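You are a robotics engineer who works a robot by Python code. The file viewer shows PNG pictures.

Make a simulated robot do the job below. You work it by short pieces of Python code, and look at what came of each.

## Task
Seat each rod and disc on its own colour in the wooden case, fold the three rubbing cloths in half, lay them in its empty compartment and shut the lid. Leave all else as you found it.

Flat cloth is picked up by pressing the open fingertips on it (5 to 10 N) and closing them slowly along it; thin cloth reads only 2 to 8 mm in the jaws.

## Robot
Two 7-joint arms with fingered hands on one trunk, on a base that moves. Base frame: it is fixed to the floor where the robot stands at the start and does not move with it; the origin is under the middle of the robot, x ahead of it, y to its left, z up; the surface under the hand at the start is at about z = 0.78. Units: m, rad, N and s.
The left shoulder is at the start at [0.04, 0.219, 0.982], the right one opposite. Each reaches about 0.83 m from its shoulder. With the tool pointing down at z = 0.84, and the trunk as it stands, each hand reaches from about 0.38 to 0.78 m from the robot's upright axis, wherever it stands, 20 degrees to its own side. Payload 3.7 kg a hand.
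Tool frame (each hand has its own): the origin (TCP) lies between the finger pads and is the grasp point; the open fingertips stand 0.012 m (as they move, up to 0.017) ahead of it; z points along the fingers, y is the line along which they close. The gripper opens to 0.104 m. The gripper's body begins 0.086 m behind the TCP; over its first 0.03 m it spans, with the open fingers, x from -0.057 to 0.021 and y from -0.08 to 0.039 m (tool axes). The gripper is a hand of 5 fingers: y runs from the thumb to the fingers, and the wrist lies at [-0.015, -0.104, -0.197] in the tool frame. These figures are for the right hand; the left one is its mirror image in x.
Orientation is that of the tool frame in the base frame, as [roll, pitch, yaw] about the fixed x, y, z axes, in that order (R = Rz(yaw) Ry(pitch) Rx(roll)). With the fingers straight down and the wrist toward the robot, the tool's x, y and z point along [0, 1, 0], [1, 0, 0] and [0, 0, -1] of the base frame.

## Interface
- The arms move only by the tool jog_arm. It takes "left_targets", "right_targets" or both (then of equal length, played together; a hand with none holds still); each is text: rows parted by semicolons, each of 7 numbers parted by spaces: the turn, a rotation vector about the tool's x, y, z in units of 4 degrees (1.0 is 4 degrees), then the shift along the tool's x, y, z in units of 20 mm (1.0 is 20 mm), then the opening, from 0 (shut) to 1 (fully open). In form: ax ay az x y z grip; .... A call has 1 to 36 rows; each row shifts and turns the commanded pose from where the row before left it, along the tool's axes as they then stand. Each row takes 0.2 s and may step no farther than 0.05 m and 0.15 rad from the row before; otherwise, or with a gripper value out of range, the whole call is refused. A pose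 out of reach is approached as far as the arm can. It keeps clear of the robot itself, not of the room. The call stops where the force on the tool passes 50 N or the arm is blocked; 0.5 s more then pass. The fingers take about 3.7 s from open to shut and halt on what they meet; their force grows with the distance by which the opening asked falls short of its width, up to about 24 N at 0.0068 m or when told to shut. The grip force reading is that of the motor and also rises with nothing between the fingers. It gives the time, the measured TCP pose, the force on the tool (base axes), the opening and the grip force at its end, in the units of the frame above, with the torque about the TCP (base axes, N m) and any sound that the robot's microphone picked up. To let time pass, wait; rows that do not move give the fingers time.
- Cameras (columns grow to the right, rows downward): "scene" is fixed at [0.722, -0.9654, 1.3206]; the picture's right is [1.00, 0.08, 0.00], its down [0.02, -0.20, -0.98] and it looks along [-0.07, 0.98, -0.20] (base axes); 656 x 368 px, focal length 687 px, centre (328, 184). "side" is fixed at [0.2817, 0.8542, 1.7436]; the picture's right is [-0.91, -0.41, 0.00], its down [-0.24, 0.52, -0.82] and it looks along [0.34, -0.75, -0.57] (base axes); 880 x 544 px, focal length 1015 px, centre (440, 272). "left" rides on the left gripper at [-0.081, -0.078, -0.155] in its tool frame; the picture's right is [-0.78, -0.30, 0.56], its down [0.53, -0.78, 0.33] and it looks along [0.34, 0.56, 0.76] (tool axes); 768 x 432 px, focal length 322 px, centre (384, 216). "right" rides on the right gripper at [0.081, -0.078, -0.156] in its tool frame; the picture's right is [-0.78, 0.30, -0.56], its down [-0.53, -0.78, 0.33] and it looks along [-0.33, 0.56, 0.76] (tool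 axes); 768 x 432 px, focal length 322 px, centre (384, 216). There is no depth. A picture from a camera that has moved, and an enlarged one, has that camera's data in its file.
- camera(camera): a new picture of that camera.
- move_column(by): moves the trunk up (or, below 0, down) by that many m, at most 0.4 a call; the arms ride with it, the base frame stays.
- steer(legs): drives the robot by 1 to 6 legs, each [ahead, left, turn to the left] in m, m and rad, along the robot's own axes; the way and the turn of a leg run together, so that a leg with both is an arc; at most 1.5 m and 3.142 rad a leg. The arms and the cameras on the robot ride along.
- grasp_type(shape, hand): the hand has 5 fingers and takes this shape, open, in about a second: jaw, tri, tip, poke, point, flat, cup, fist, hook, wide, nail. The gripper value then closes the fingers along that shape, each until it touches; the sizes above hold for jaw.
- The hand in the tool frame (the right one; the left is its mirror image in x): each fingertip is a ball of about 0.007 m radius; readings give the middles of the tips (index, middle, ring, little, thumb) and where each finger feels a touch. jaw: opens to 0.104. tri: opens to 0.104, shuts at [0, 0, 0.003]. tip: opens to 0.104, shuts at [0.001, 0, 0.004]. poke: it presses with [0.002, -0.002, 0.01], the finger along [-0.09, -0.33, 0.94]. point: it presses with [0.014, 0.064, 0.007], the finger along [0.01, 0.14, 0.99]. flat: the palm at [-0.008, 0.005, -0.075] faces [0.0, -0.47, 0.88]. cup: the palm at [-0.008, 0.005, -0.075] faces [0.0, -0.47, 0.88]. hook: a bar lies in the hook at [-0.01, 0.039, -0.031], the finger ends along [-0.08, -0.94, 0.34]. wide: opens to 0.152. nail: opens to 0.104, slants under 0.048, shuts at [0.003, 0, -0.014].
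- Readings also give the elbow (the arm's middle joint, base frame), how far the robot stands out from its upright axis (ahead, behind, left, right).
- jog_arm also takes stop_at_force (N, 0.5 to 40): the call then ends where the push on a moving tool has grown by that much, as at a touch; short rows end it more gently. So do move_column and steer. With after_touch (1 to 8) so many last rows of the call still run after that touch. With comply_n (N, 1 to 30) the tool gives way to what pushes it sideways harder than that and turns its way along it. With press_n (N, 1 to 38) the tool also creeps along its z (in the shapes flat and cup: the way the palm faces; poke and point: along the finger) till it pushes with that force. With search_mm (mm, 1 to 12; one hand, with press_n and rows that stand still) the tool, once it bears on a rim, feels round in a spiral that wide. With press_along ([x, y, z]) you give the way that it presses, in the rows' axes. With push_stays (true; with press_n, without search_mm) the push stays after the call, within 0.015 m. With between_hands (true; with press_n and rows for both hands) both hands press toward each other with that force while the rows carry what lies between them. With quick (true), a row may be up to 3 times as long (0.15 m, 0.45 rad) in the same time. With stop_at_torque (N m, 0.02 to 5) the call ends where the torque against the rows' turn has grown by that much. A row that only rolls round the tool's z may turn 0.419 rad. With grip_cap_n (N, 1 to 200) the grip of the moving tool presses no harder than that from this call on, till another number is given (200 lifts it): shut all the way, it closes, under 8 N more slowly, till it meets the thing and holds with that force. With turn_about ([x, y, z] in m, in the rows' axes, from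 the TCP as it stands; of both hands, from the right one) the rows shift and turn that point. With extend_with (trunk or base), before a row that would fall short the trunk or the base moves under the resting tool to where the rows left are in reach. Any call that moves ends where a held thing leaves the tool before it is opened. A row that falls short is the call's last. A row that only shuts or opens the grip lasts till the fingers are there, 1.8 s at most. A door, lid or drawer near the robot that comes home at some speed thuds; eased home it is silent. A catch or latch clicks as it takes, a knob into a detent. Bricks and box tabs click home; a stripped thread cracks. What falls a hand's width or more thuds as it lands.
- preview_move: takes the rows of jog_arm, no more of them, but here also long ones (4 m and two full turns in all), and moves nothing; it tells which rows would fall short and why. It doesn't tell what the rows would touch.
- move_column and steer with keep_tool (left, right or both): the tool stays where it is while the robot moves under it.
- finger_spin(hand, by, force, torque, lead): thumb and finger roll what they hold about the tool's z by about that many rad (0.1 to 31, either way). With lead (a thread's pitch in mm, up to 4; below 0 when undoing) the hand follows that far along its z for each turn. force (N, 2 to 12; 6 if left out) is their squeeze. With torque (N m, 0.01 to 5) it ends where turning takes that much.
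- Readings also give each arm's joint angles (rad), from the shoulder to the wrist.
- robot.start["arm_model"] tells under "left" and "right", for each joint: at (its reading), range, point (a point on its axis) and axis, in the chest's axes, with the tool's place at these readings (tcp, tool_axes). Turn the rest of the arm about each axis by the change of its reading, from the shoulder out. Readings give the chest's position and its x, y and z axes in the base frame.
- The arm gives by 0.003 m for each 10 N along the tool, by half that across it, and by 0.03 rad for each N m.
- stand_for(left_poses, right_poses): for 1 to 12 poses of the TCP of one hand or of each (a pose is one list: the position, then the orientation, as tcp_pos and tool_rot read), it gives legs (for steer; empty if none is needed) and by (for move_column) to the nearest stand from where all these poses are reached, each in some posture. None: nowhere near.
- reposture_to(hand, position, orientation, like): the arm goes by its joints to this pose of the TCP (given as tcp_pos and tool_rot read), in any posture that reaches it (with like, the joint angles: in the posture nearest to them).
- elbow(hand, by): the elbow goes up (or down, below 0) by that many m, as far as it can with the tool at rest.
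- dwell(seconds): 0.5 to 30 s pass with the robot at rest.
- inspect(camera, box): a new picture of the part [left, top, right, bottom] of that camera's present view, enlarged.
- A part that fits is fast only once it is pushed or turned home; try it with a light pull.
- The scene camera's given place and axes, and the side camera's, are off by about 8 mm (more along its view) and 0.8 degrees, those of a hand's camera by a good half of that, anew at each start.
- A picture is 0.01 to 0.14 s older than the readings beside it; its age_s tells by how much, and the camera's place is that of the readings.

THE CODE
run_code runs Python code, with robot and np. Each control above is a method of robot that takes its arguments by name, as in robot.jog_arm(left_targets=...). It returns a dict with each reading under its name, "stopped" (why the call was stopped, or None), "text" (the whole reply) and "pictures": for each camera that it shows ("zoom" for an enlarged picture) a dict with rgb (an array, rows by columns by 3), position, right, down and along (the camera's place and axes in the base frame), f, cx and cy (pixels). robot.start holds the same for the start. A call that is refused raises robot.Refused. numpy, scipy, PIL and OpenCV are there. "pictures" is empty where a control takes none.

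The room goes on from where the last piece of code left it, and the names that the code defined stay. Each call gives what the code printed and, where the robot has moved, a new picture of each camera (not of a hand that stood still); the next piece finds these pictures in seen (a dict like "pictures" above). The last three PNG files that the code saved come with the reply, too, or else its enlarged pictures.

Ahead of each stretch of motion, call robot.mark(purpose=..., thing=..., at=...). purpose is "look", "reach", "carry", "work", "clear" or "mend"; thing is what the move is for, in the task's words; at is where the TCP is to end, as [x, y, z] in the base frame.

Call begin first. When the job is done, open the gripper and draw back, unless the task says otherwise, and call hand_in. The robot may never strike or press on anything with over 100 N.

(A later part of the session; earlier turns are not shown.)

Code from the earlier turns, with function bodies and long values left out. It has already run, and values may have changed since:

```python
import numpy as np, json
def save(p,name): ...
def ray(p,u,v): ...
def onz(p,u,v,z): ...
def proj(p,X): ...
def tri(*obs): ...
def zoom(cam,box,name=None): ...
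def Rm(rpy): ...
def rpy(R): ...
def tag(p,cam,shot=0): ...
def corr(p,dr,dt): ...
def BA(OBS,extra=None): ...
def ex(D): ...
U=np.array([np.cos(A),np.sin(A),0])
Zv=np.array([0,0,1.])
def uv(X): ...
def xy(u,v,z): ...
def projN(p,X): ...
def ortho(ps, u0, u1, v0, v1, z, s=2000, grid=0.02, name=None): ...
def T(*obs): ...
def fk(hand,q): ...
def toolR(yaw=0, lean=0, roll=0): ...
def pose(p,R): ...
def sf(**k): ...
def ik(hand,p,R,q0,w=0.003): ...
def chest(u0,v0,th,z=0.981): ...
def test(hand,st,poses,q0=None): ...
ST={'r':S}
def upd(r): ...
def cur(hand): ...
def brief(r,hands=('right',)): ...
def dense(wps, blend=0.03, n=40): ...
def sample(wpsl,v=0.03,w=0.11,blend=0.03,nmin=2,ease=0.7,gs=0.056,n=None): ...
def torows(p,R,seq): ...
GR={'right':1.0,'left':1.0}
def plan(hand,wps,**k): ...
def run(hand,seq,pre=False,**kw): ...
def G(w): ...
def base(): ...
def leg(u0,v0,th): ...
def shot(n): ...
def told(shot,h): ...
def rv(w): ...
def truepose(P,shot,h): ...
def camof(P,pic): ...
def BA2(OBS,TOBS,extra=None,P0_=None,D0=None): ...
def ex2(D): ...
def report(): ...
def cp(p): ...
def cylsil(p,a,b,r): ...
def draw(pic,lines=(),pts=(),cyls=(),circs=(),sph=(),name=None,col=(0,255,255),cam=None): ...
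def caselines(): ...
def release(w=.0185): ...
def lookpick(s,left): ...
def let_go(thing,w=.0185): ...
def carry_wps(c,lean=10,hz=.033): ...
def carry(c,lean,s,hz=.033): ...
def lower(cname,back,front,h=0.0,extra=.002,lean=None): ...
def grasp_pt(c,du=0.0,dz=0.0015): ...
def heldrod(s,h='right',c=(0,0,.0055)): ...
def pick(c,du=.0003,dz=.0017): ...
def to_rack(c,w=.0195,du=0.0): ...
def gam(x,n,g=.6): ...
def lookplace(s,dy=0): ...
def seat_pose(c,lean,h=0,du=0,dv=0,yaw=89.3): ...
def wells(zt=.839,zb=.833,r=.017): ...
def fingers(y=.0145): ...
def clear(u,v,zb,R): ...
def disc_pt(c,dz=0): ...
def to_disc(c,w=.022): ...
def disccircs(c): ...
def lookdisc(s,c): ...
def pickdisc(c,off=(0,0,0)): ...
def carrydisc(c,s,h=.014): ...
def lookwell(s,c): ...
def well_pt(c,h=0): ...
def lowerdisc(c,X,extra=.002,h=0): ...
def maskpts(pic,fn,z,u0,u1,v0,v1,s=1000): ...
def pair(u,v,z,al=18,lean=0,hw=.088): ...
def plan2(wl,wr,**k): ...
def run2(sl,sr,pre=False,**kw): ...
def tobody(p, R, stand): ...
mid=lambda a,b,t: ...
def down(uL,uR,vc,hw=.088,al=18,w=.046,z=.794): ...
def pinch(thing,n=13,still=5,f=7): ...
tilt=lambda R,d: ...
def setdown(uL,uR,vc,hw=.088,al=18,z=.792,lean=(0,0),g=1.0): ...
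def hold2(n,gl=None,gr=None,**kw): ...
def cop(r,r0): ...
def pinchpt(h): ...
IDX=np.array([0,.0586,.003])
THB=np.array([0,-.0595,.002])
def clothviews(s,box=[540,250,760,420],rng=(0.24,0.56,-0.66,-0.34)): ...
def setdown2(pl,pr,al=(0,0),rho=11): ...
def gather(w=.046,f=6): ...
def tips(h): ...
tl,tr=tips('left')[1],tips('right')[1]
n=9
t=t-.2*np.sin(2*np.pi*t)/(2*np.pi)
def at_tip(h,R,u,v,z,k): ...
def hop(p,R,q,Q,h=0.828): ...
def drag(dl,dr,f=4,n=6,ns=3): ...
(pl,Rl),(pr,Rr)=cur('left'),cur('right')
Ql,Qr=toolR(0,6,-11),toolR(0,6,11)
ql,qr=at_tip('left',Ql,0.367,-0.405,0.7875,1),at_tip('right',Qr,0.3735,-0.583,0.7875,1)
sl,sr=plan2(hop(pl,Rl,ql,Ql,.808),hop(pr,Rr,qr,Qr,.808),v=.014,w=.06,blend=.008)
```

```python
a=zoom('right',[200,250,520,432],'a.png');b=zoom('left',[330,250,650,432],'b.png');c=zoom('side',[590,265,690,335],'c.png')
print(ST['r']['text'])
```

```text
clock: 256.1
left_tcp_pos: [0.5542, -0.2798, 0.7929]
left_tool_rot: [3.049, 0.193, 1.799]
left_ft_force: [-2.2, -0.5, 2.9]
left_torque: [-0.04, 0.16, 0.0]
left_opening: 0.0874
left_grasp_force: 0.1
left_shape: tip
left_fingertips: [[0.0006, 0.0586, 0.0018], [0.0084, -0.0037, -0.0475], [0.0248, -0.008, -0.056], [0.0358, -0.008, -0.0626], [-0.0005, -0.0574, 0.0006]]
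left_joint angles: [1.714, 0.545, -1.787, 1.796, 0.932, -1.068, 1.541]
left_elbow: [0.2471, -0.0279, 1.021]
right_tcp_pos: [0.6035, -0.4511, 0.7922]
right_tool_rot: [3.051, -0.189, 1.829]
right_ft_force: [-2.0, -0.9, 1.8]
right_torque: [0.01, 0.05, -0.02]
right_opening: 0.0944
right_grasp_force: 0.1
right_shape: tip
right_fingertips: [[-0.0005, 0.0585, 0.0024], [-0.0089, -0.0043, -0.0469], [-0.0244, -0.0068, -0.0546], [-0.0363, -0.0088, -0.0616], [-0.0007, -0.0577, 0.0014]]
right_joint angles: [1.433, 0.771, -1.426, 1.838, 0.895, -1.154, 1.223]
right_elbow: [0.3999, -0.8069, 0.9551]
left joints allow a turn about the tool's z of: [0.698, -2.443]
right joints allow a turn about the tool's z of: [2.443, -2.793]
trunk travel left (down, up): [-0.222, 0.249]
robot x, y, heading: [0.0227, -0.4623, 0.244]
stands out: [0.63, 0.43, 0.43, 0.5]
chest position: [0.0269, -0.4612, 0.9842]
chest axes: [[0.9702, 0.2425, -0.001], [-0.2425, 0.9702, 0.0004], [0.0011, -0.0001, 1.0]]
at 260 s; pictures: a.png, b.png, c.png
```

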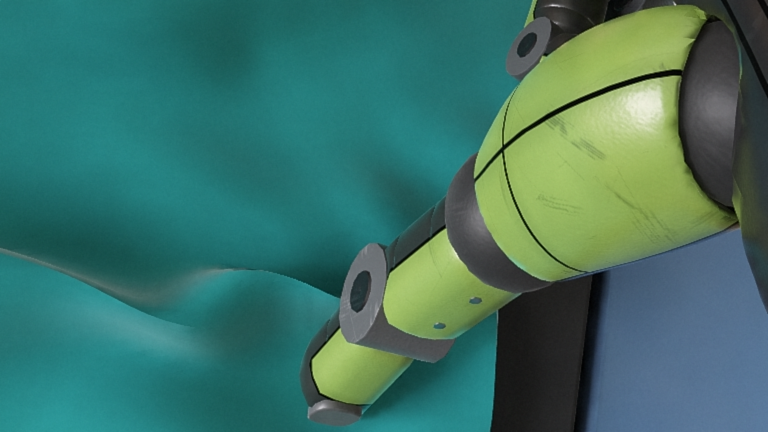

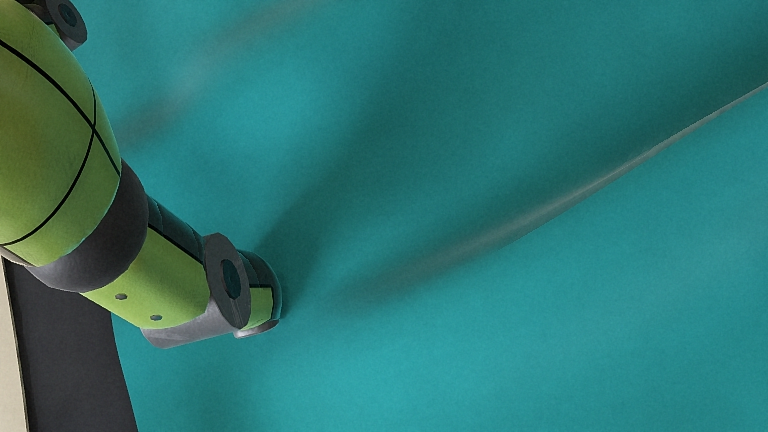

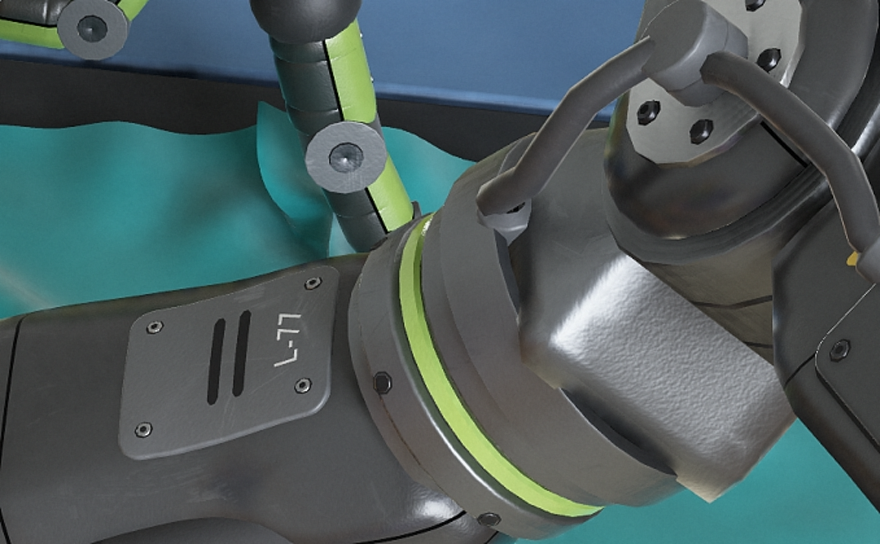

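```python
(pl,Rl),(pr,Rr)=cur('left'),cur('right')
Ql,Qr=toolR(0,-6,-11),toolR(0,-6,11)
ql,qr=at_tip('left',Ql,0.440,-0.405,0.797,0),at_tip('right',Qr,0.455,-0.583,0.797,0)
print(uv(ql),uv(qr))
robot.mark(purpose='mend',thing='teal rubbing cloth',at=list(map(float,ql)))
sl,sr=plan2(hop(pl,Rl,ql,Ql,.815),hop(pr,Rr,qr,Qr,.815),v=.018,w=.06,blend=.01)
r=run2(sl,sr)
for h in('left','right'): print(h,[t.round(4) for t in tips(h)])
shot(56);c,Pl,Pr=clothviews(56,box=[540,250,790,420])
```

```text
[ 0.38202884 -0.40442757  0.80605412] [ 0.39702884 -0.58357243  0.80605412]
stopped: None | t 261.8
left uvz [ 0.3835 -0.4044  0.805 ] y [ 0.996 -0.002 -0.094] z [-0.092 -0.191 -0.977] F [-0.3  0.2  0.1] T [-0.02 -0.04 -0.01] open 0.0934 gf 0.0
right uvz [ 0.3974 -0.5835  0.8047] y [ 0.995 -0.005 -0.098] z [-0.095  0.194 -0.976] F [-0.7  0.5 -0.3] T [-0.06 -0.11 -0.06] open 0.0985 gf 0.0
   left joints allow a turn about the tool's z of: [3.84, -2.443]
   right joints allow a turn about the tool's z of: [2.443, -3.665]
left [array([ 0.4417, -0.4042,  0.7976]), array([ 0.3252, -0.4045,  0.8095])]
right [array([ 0.4553, -0.5839,  0.7966]), array([ 0.3374, -0.5837,  0.8086])]
at 263 s; pictures: scene, right, left, side, a.png, b.png, c.png
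```

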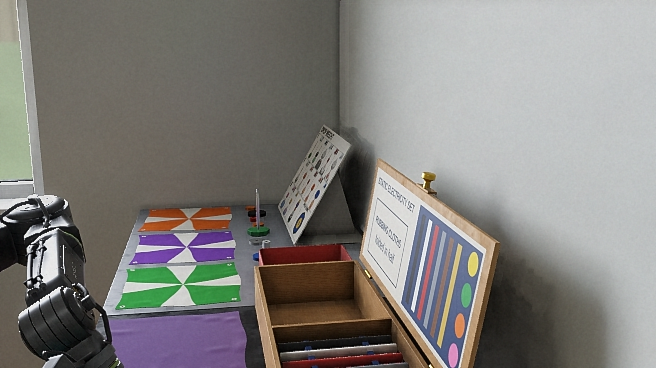

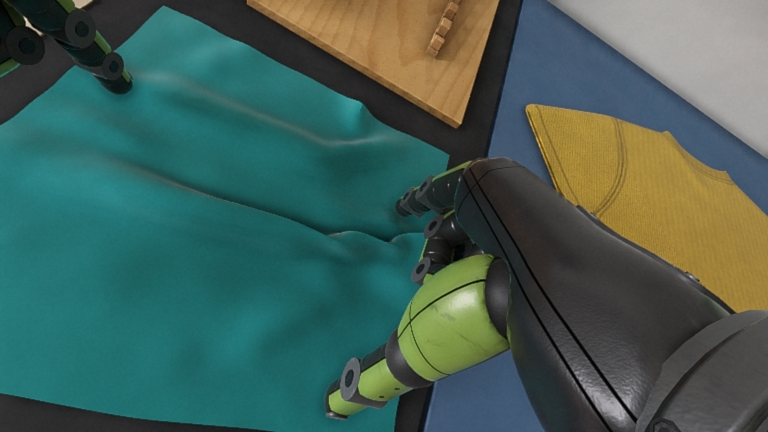

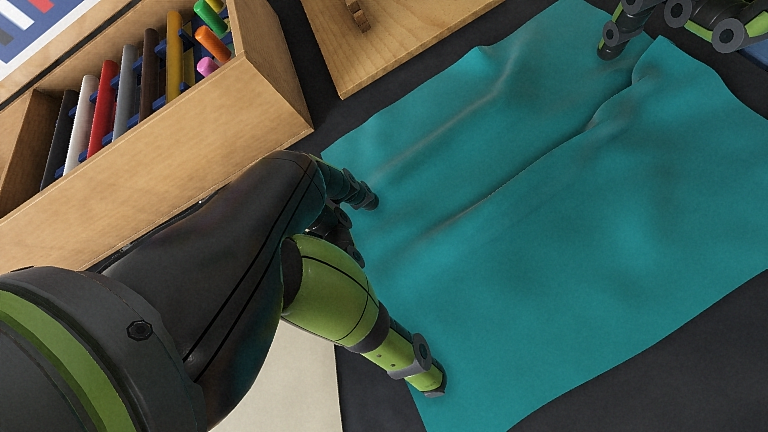

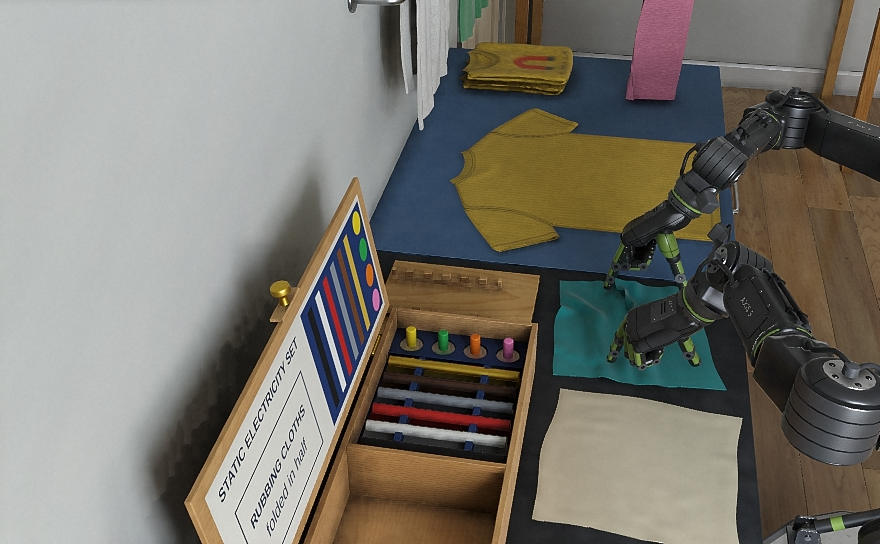

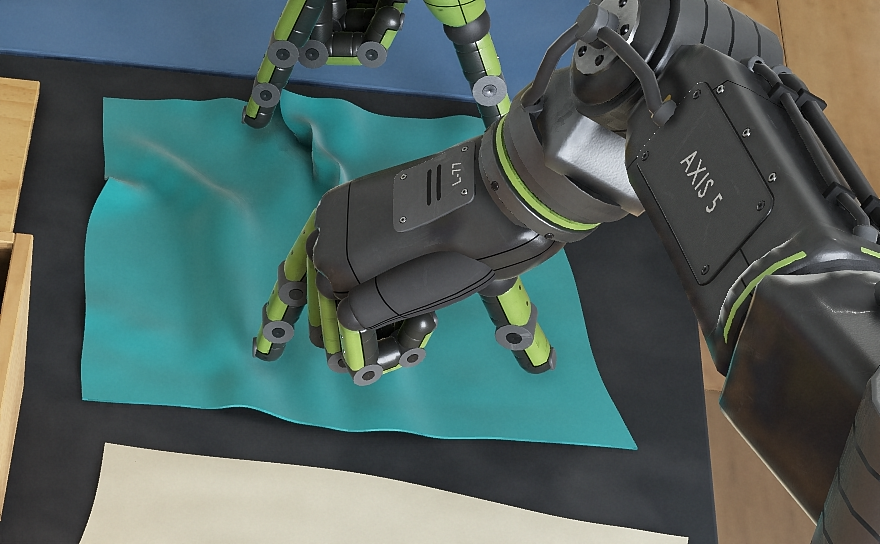

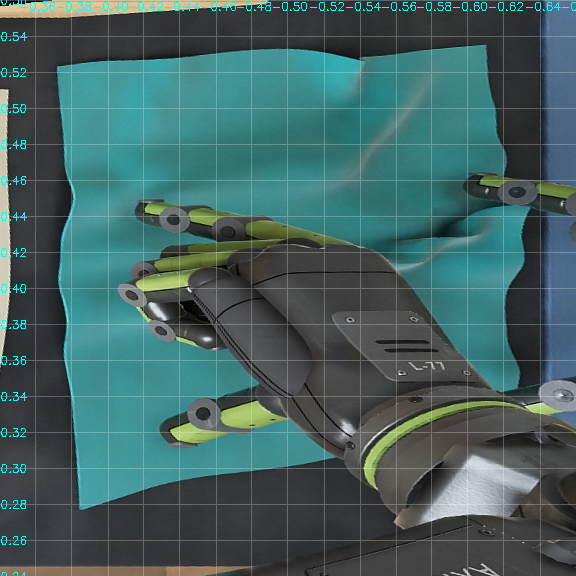

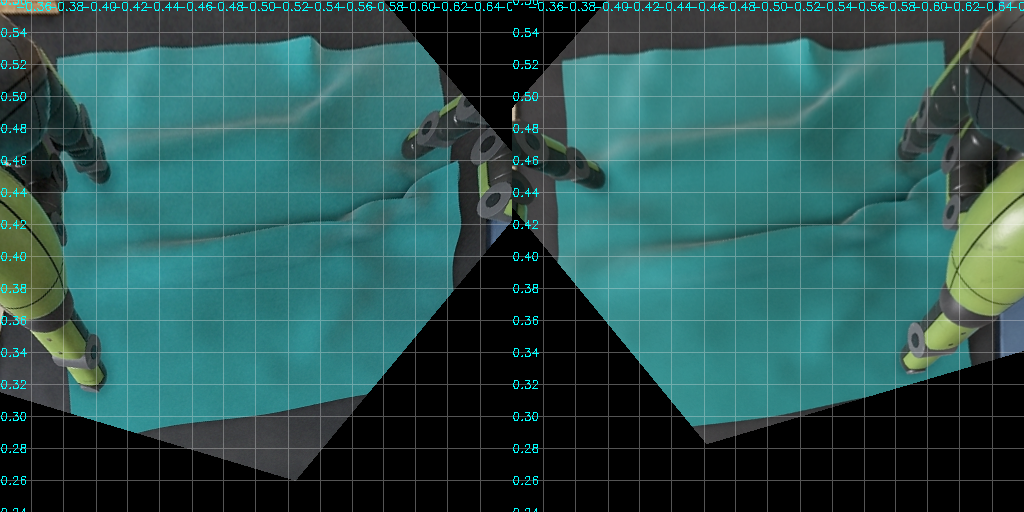

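```python
(pl,Rl),(pr,Rr)=cur('left'),cur('right')
tl,tr=tips('left')[0],tips('right')[0]
ql=pl+(0.440-tl[0])*U+(0.7862-tl[2])*Zv;qr=pr+(0.455-tr[0])*U+(0.7862-tr[2])*Zv
robot.mark(purpose='work',thing='teal rubbing cloth',at=list(map(float,ql-0.038*U)))
sl,sr=plan2([(ql,Rl,1)],[(qr,Rr,1)],v=.007)
r=run2(sl,sr)
r=drag(-0.038,-0.016,f=3.5)
shot(57);c,Pl,Pr=clothviews(57,box=[540,250,790,420])
```

```text
stopped: None | t 263.6
left uvz [ 0.3811 -0.4047  0.7936] y [ 0.996 -0.002 -0.094] z [-0.092 -0.191 -0.977] F [-0.2  0.1  1.3] T [ 0.01 -0.05  0.  ] open 0.0934 gf 0.0
right uvz [ 0.3971 -0.5836  0.7948] y [ 0.995 -0.005 -0.098] z [-0.095  0.194 -0.976] F [-0.9  0.2 -0.6] T [-0.01 -0.16 -0.06] open 0.0985 gf 0.0
   left joints allow a turn about the tool's z of: [3.84, -2.443]
   right joints allow a turn about the tool's z of: [2.443, -3.665]
stopped: None | t 266.0
left uvz [ 0.3446 -0.4047  0.7944] y [ 0.996 -0.    -0.085] z [-0.083 -0.192 -0.978] F [2.2 0.1 3.9] T [-0.   -0.23  0.01] open 0.0931 gf 0.0
right uvz [ 0.3821 -0.5826  0.7917] y [ 0.996 -0.007 -0.088] z [-0.085  0.197 -0.977] F [ 0.5 -0.1  3.8] T [-0.01 -0.4  -0.08] open 0.104 gf 0.0
   left joints allow a turn about the tool's z of: [4.014, -1.745]
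   right joints allow a turn about the tool's z of: [2.443, -3.84]
left [array([ 0.3947, -0.4076,  0.7854]), array([ 0.2854, -0.4054,  0.7972])]
right [array([ 0.4414, -0.5817,  0.785 ]), array([ 0.3222, -0.5826,  0.795 ])]
at 267 s; pictures: scene, right, left, side, a.png, b.png, c.png
```

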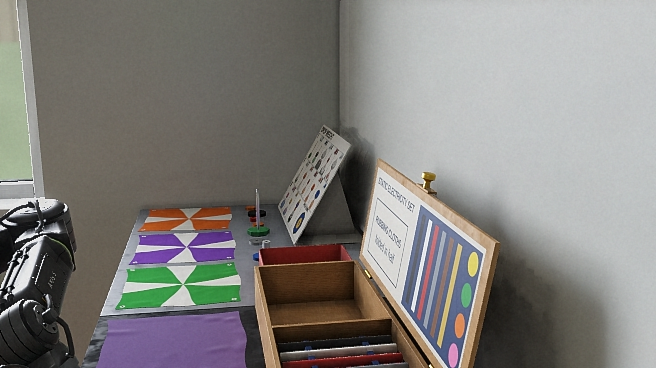

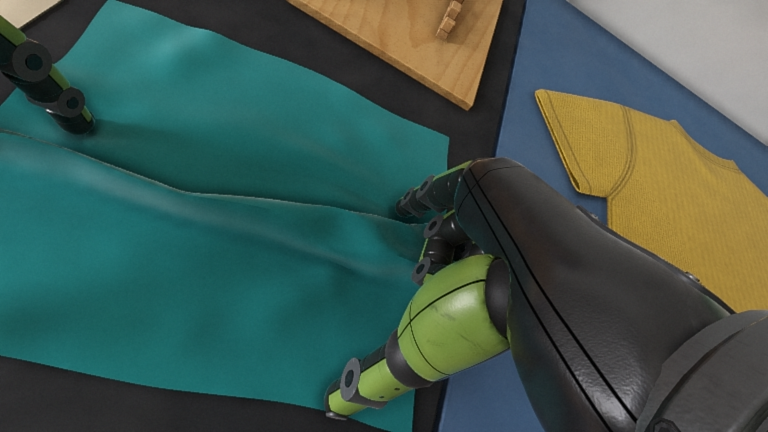

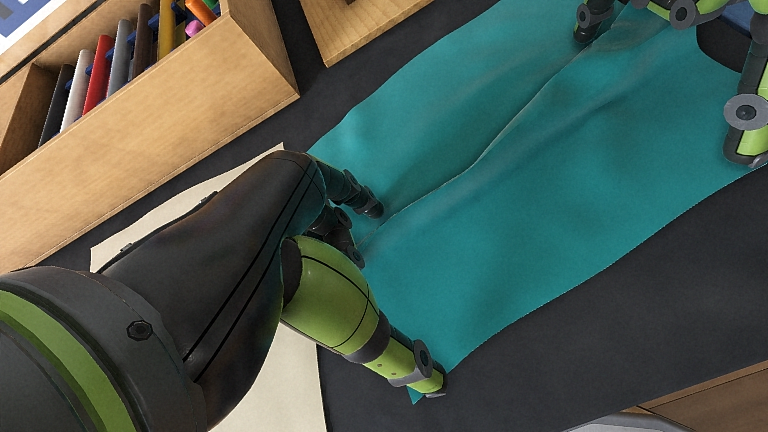

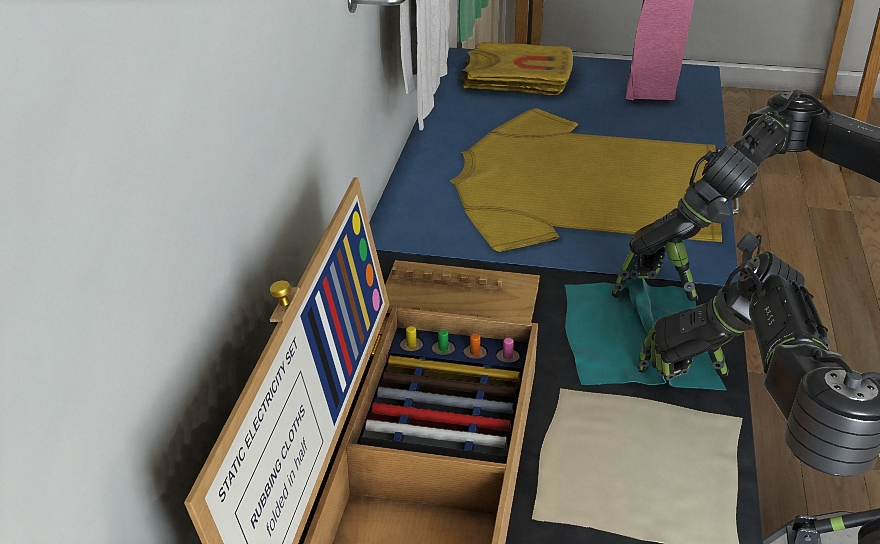

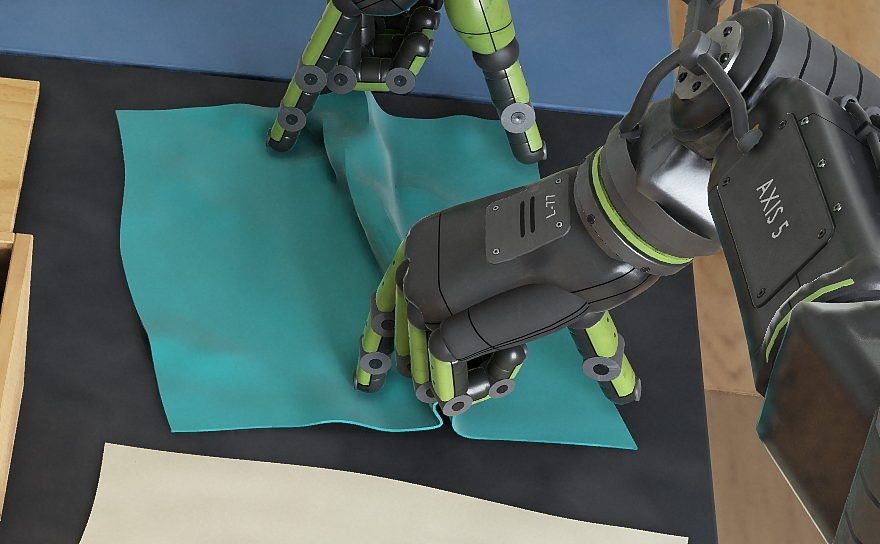

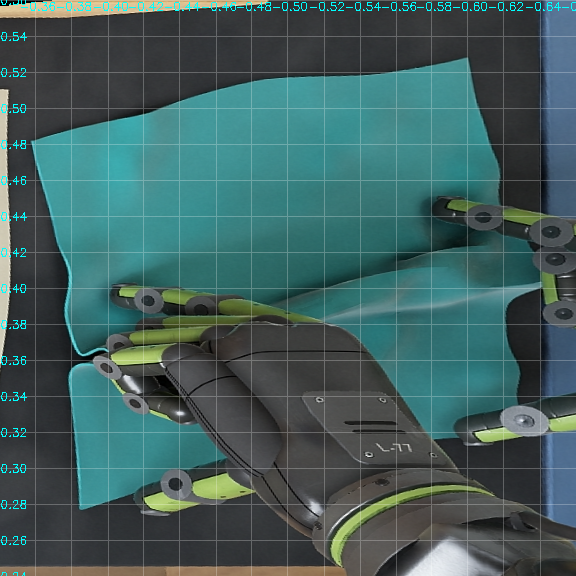

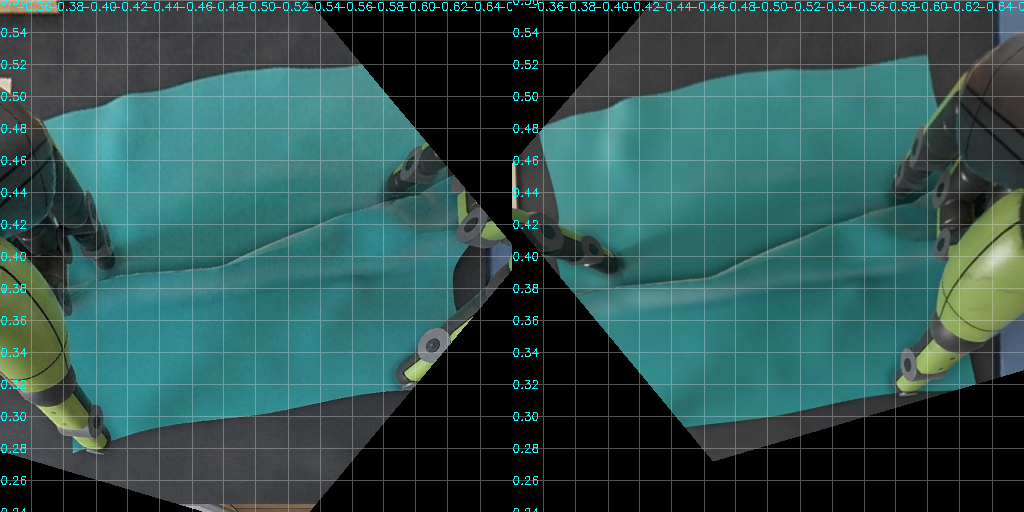

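```python
robot.mark(purpose='mend',thing='teal rubbing cloth',at=list(map(float,cur('left')[0]+0.045*U)))
r=drag(0.040,0.030,f=3.5,ns=1)
shot(58);c,Pl,Pr=clothviews(58,box=[540,250,790,420],rng=(0.25,0.58,-0.66,-0.34))
```

```text
stopped: None | t 269.1
left uvz [ 0.3815 -0.4051  0.794 ] y [ 0.996 -0.005 -0.091] z [-0.09  -0.192 -0.977] F [-2.1 -0.2  2.8] T [-0.01 -0.14 -0.02] open 0.09 gf 0.2
right uvz [ 0.4091 -0.5825  0.7942] y [ 0.996 -0.005 -0.089] z [-0.086  0.191 -0.978] F [-4.   0.1  3.9] T [-0.01 -0.33 -0.05] open 0.0919 gf 0.0
   left joints allow a turn about the tool's z of: [3.84, -2.443]
   right joints allow a turn about the tool's z of: [2.269, -3.491]
left [array([ 0.4308, -0.4067,  0.7863]), array([ 0.3223, -0.4054,  0.7972])]
right [array([ 0.4577, -0.5803,  0.785 ]), array([ 0.3492, -0.5827,  0.7976])]
at 270 s; pictures: scene, right, left, side, a.png, b.png, c.png
```

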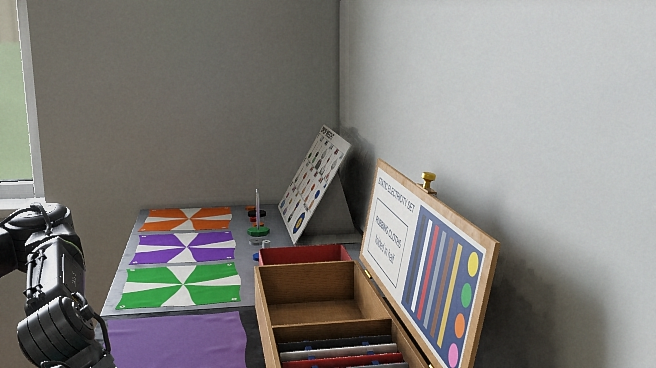

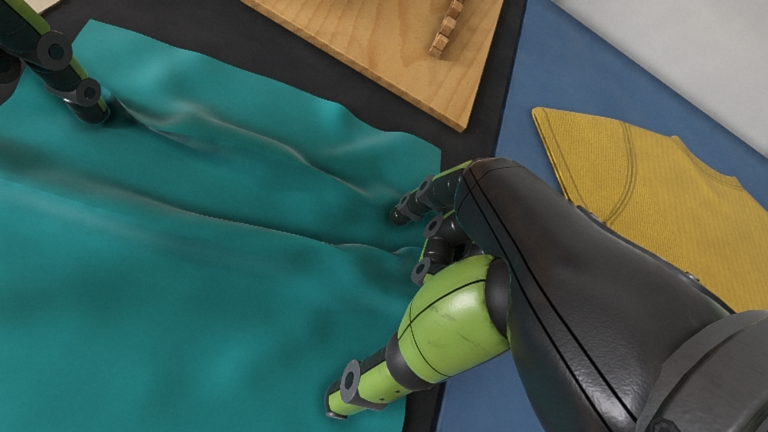

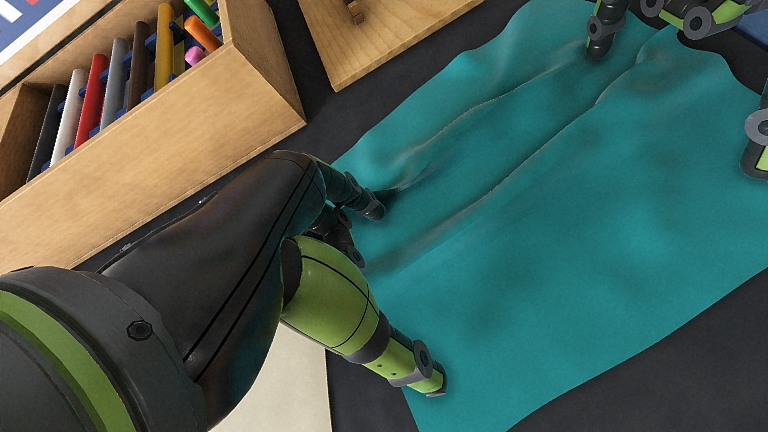

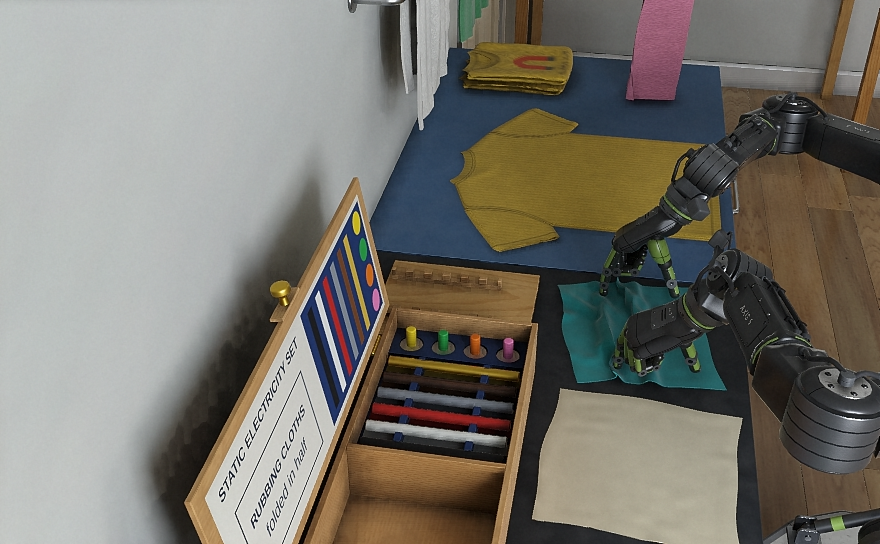

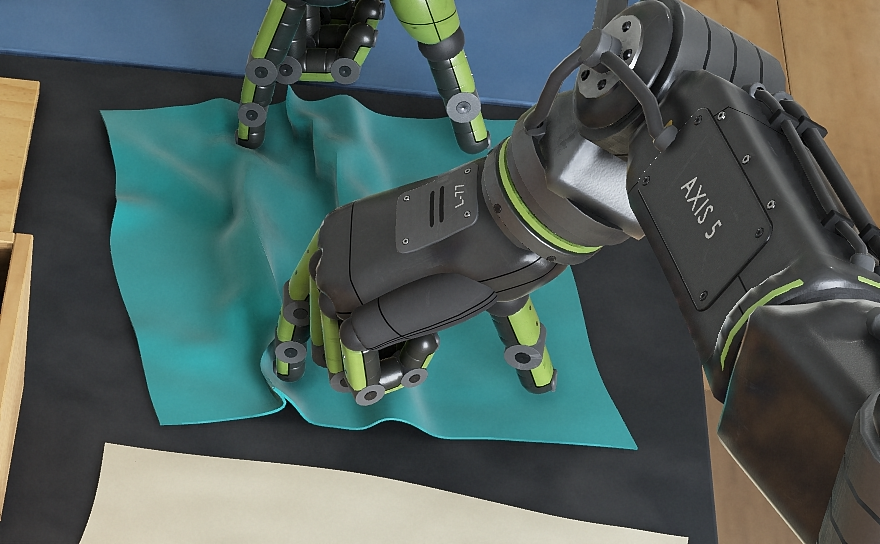

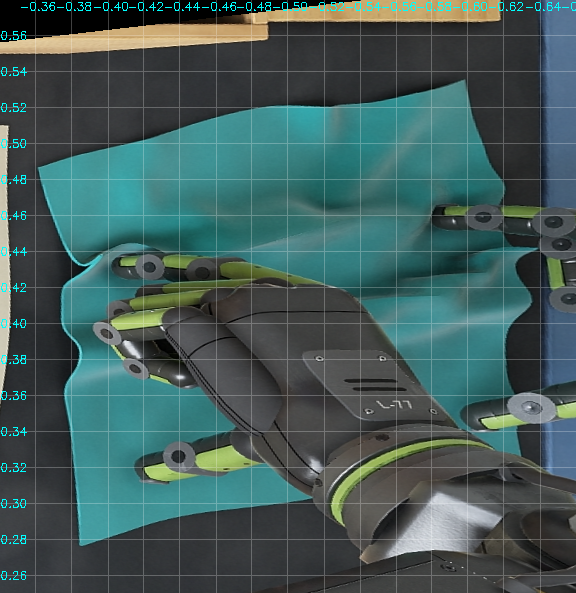

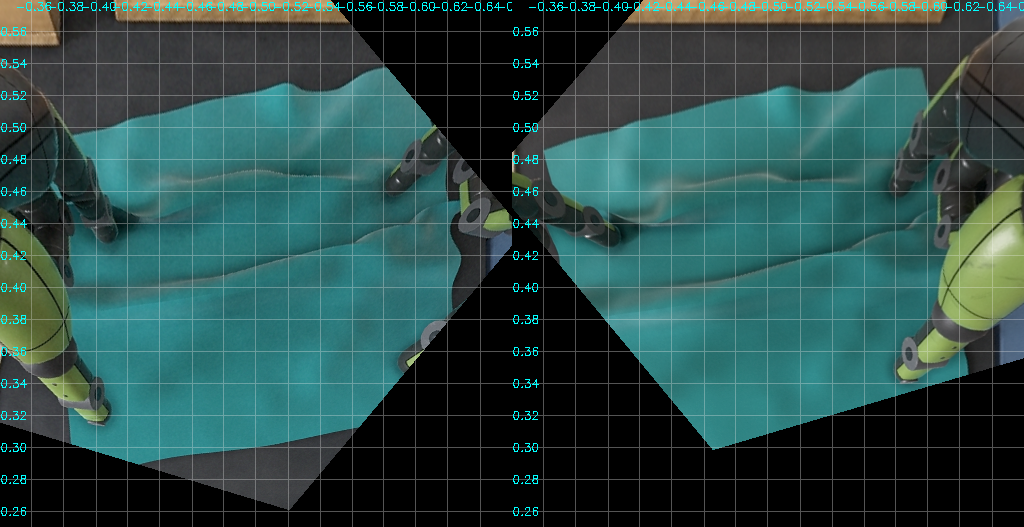

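```python
(pl,Rl),(pr,Rr)=cur('left'),cur('right')
Ql,Qr=toolR(0,-5,-11),toolR(0,-5,11)
ql,qr=at_tip('left',Ql,0.483,-0.393,0.7875,0),at_tip('right',Qr,0.516,-0.575,0.7875,0)
robot.mark(purpose='mend',thing='teal rubbing cloth',at=list(map(float,ql+0.04*U)))
sl,sr=plan2(hop(pl,Rl,ql,Ql,.820),hop(pr,Rr,qr,Qr,.820),v=.016,blend=.012)
r=run2(sl,sr)
for h in('left','right'): print(h,[t.round(4) for t in tips(h)])
r=drag(0.046,0.034,f=3.5)
shot(59);c,Pl,Pr=clothviews(59,box=[530,250,780,420],rng=(0.26,0.59,-0.66,-0.34))
```

```text
stopped: None | t 271.9
left uvz [ 0.4264 -0.3913  0.7945] y [ 0.996  0.007 -0.093] z [-0.09  -0.191 -0.977] F [ 0.  -0.2  0.7] T [-0.01 -0.04 -0.03] open 0.0968 gf 0.1
right uvz [ 0.4597 -0.5761  0.7937] y [ 0.996  0.002 -0.094] z [-0.092  0.189 -0.978] F [-1.4  0.1  1.4] T [ 0.01 -0.23 -0.04] open 0.0934 gf 0.1
   left joints allow a turn about the tool's z of: [2.793, -2.618]
   right joints allow a turn about the tool's z of: [2.269, -2.269]
left [array([ 0.482 , -0.3913,  0.7865]), array([ 0.3672, -0.3923,  0.7978])]
right [array([ 0.5175, -0.576 ,  0.7863]), array([ 0.3998, -0.5766,  0.7974])]
stopped: None | t 274.3
left uvz [ 0.4715 -0.3932  0.7914] y [ 0.996  0.005 -0.085] z [-0.082 -0.19  -0.978] F [-3.1  0.4  4.2] T [ 0.   -0.24  0.02] open 0.0972 gf 0.1
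right uvz [ 0.4927 -0.5751  0.7915] y [ 0.996  0.004 -0.093] z [-0.092  0.19  -0.977] F [-2.3  0.3  2.2] T [ 0.01 -0.28 -0.03] open 0.0963 gf 0.1
   left_touch: [[0.0037, 0.0613, 0.0076], -, -, -, -]
   left joints allow a turn about the tool's z of: [2.094, -1.92]
   right joints allow a turn about the tool's z of: [1.92, -1.92]
left [array([ 0.5288, -0.3935,  0.784 ]), array([ 0.4123, -0.394 ,  0.7947])]
right [array([ 0.5538, -0.575 ,  0.7844]), array([ 0.4328, -0.5758,  0.7952])]
at 275 s; pictures: scene, right, left, side, a.png, b.png, c.png
```

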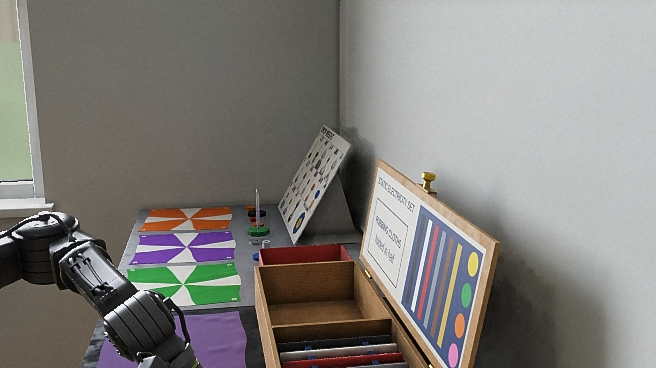

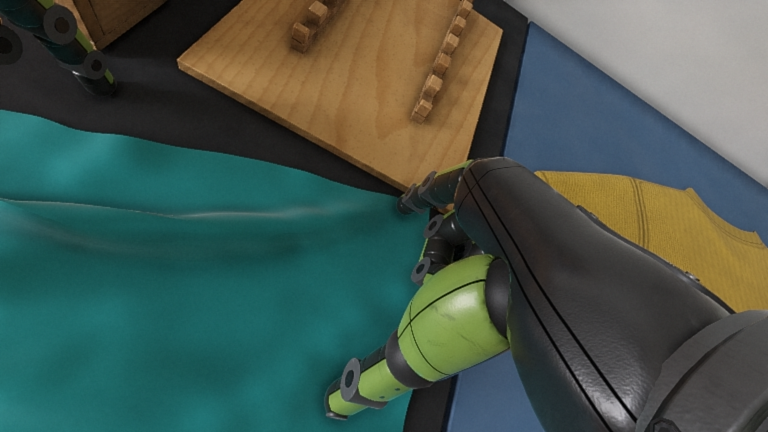

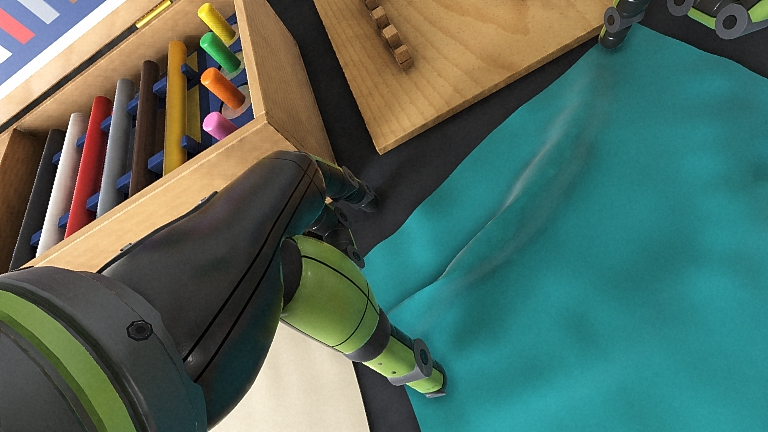

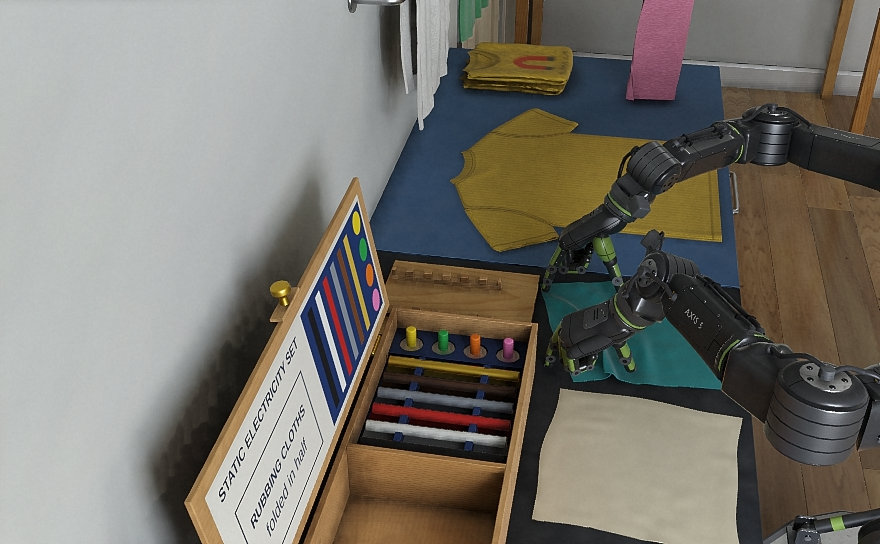

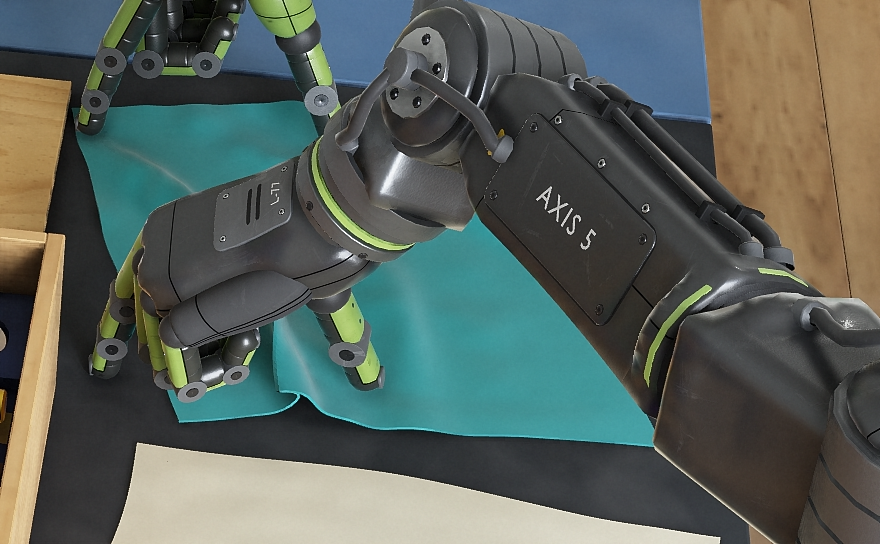

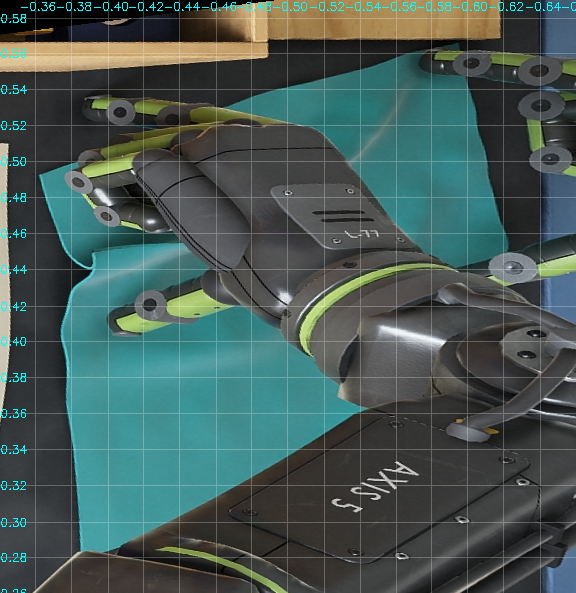

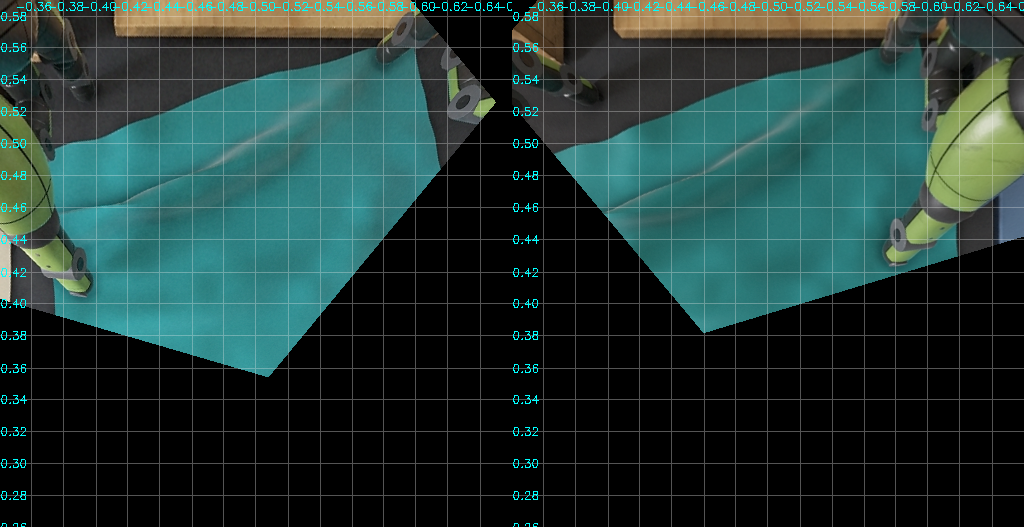

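```python
(pl,Rl),(pr,Rr)=cur('left'),cur('right')
Ql,Qr=toolR(0,-3.5,-11),toolR(0,-3.5,11)
ql,qr=at_tip('left',Ql,0.447,-0.407,0.7895,0),at_tip('right',Qr,0.477,-0.584,0.7875,0)
robot.mark(purpose='work',thing='teal rubbing cloth',at=list(map(float,ql-0.04*U)))
sl,sr=plan2(hop(pl,Rl,ql,Ql,.818),hop(pr,Rr,qr,Qr,.818),v=.016,blend=.012)
r=run2(sl,sr)
for h in('left','right'): print(h,[t.round(4) for t in tips(h)])
shot(60);c,Pl,Pr=clothviews(60,box=[530,250,780,420],rng=(0.26,0.59,-0.66,-0.34))
```

```text
stopped: None | t 277.8
left uvz [ 0.3888 -0.406   0.7943] y [ 0.998 -0.002 -0.068] z [-0.068 -0.184 -0.981] F [ 0.2 -0.   0.9] T [-0.02 -0.04 -0.03] open 0.096 gf 0.1
right uvz [ 0.419  -0.5848  0.7932] y [ 0.998 -0.001 -0.062] z [-0.061  0.187 -0.98 ] F [-1.1  0.5 -0.8] T [-0.04 -0.19 -0.08] open 0.1017 gf 0.1
   left joints allow a turn about the tool's z of: [3.84, -2.443]
   right joints allow a turn about the tool's z of: [2.269, -3.491]
left [array([ 0.4472, -0.4063,  0.7887]), array([ 0.3299, -0.4069,  0.7965])]
right [array([ 0.4755, -0.5847,  0.7877]), array([ 0.359 , -0.5851,  0.795 ])]
at 279 s; pictures: scene, right, left, side, a.png, b.png, c.png
```

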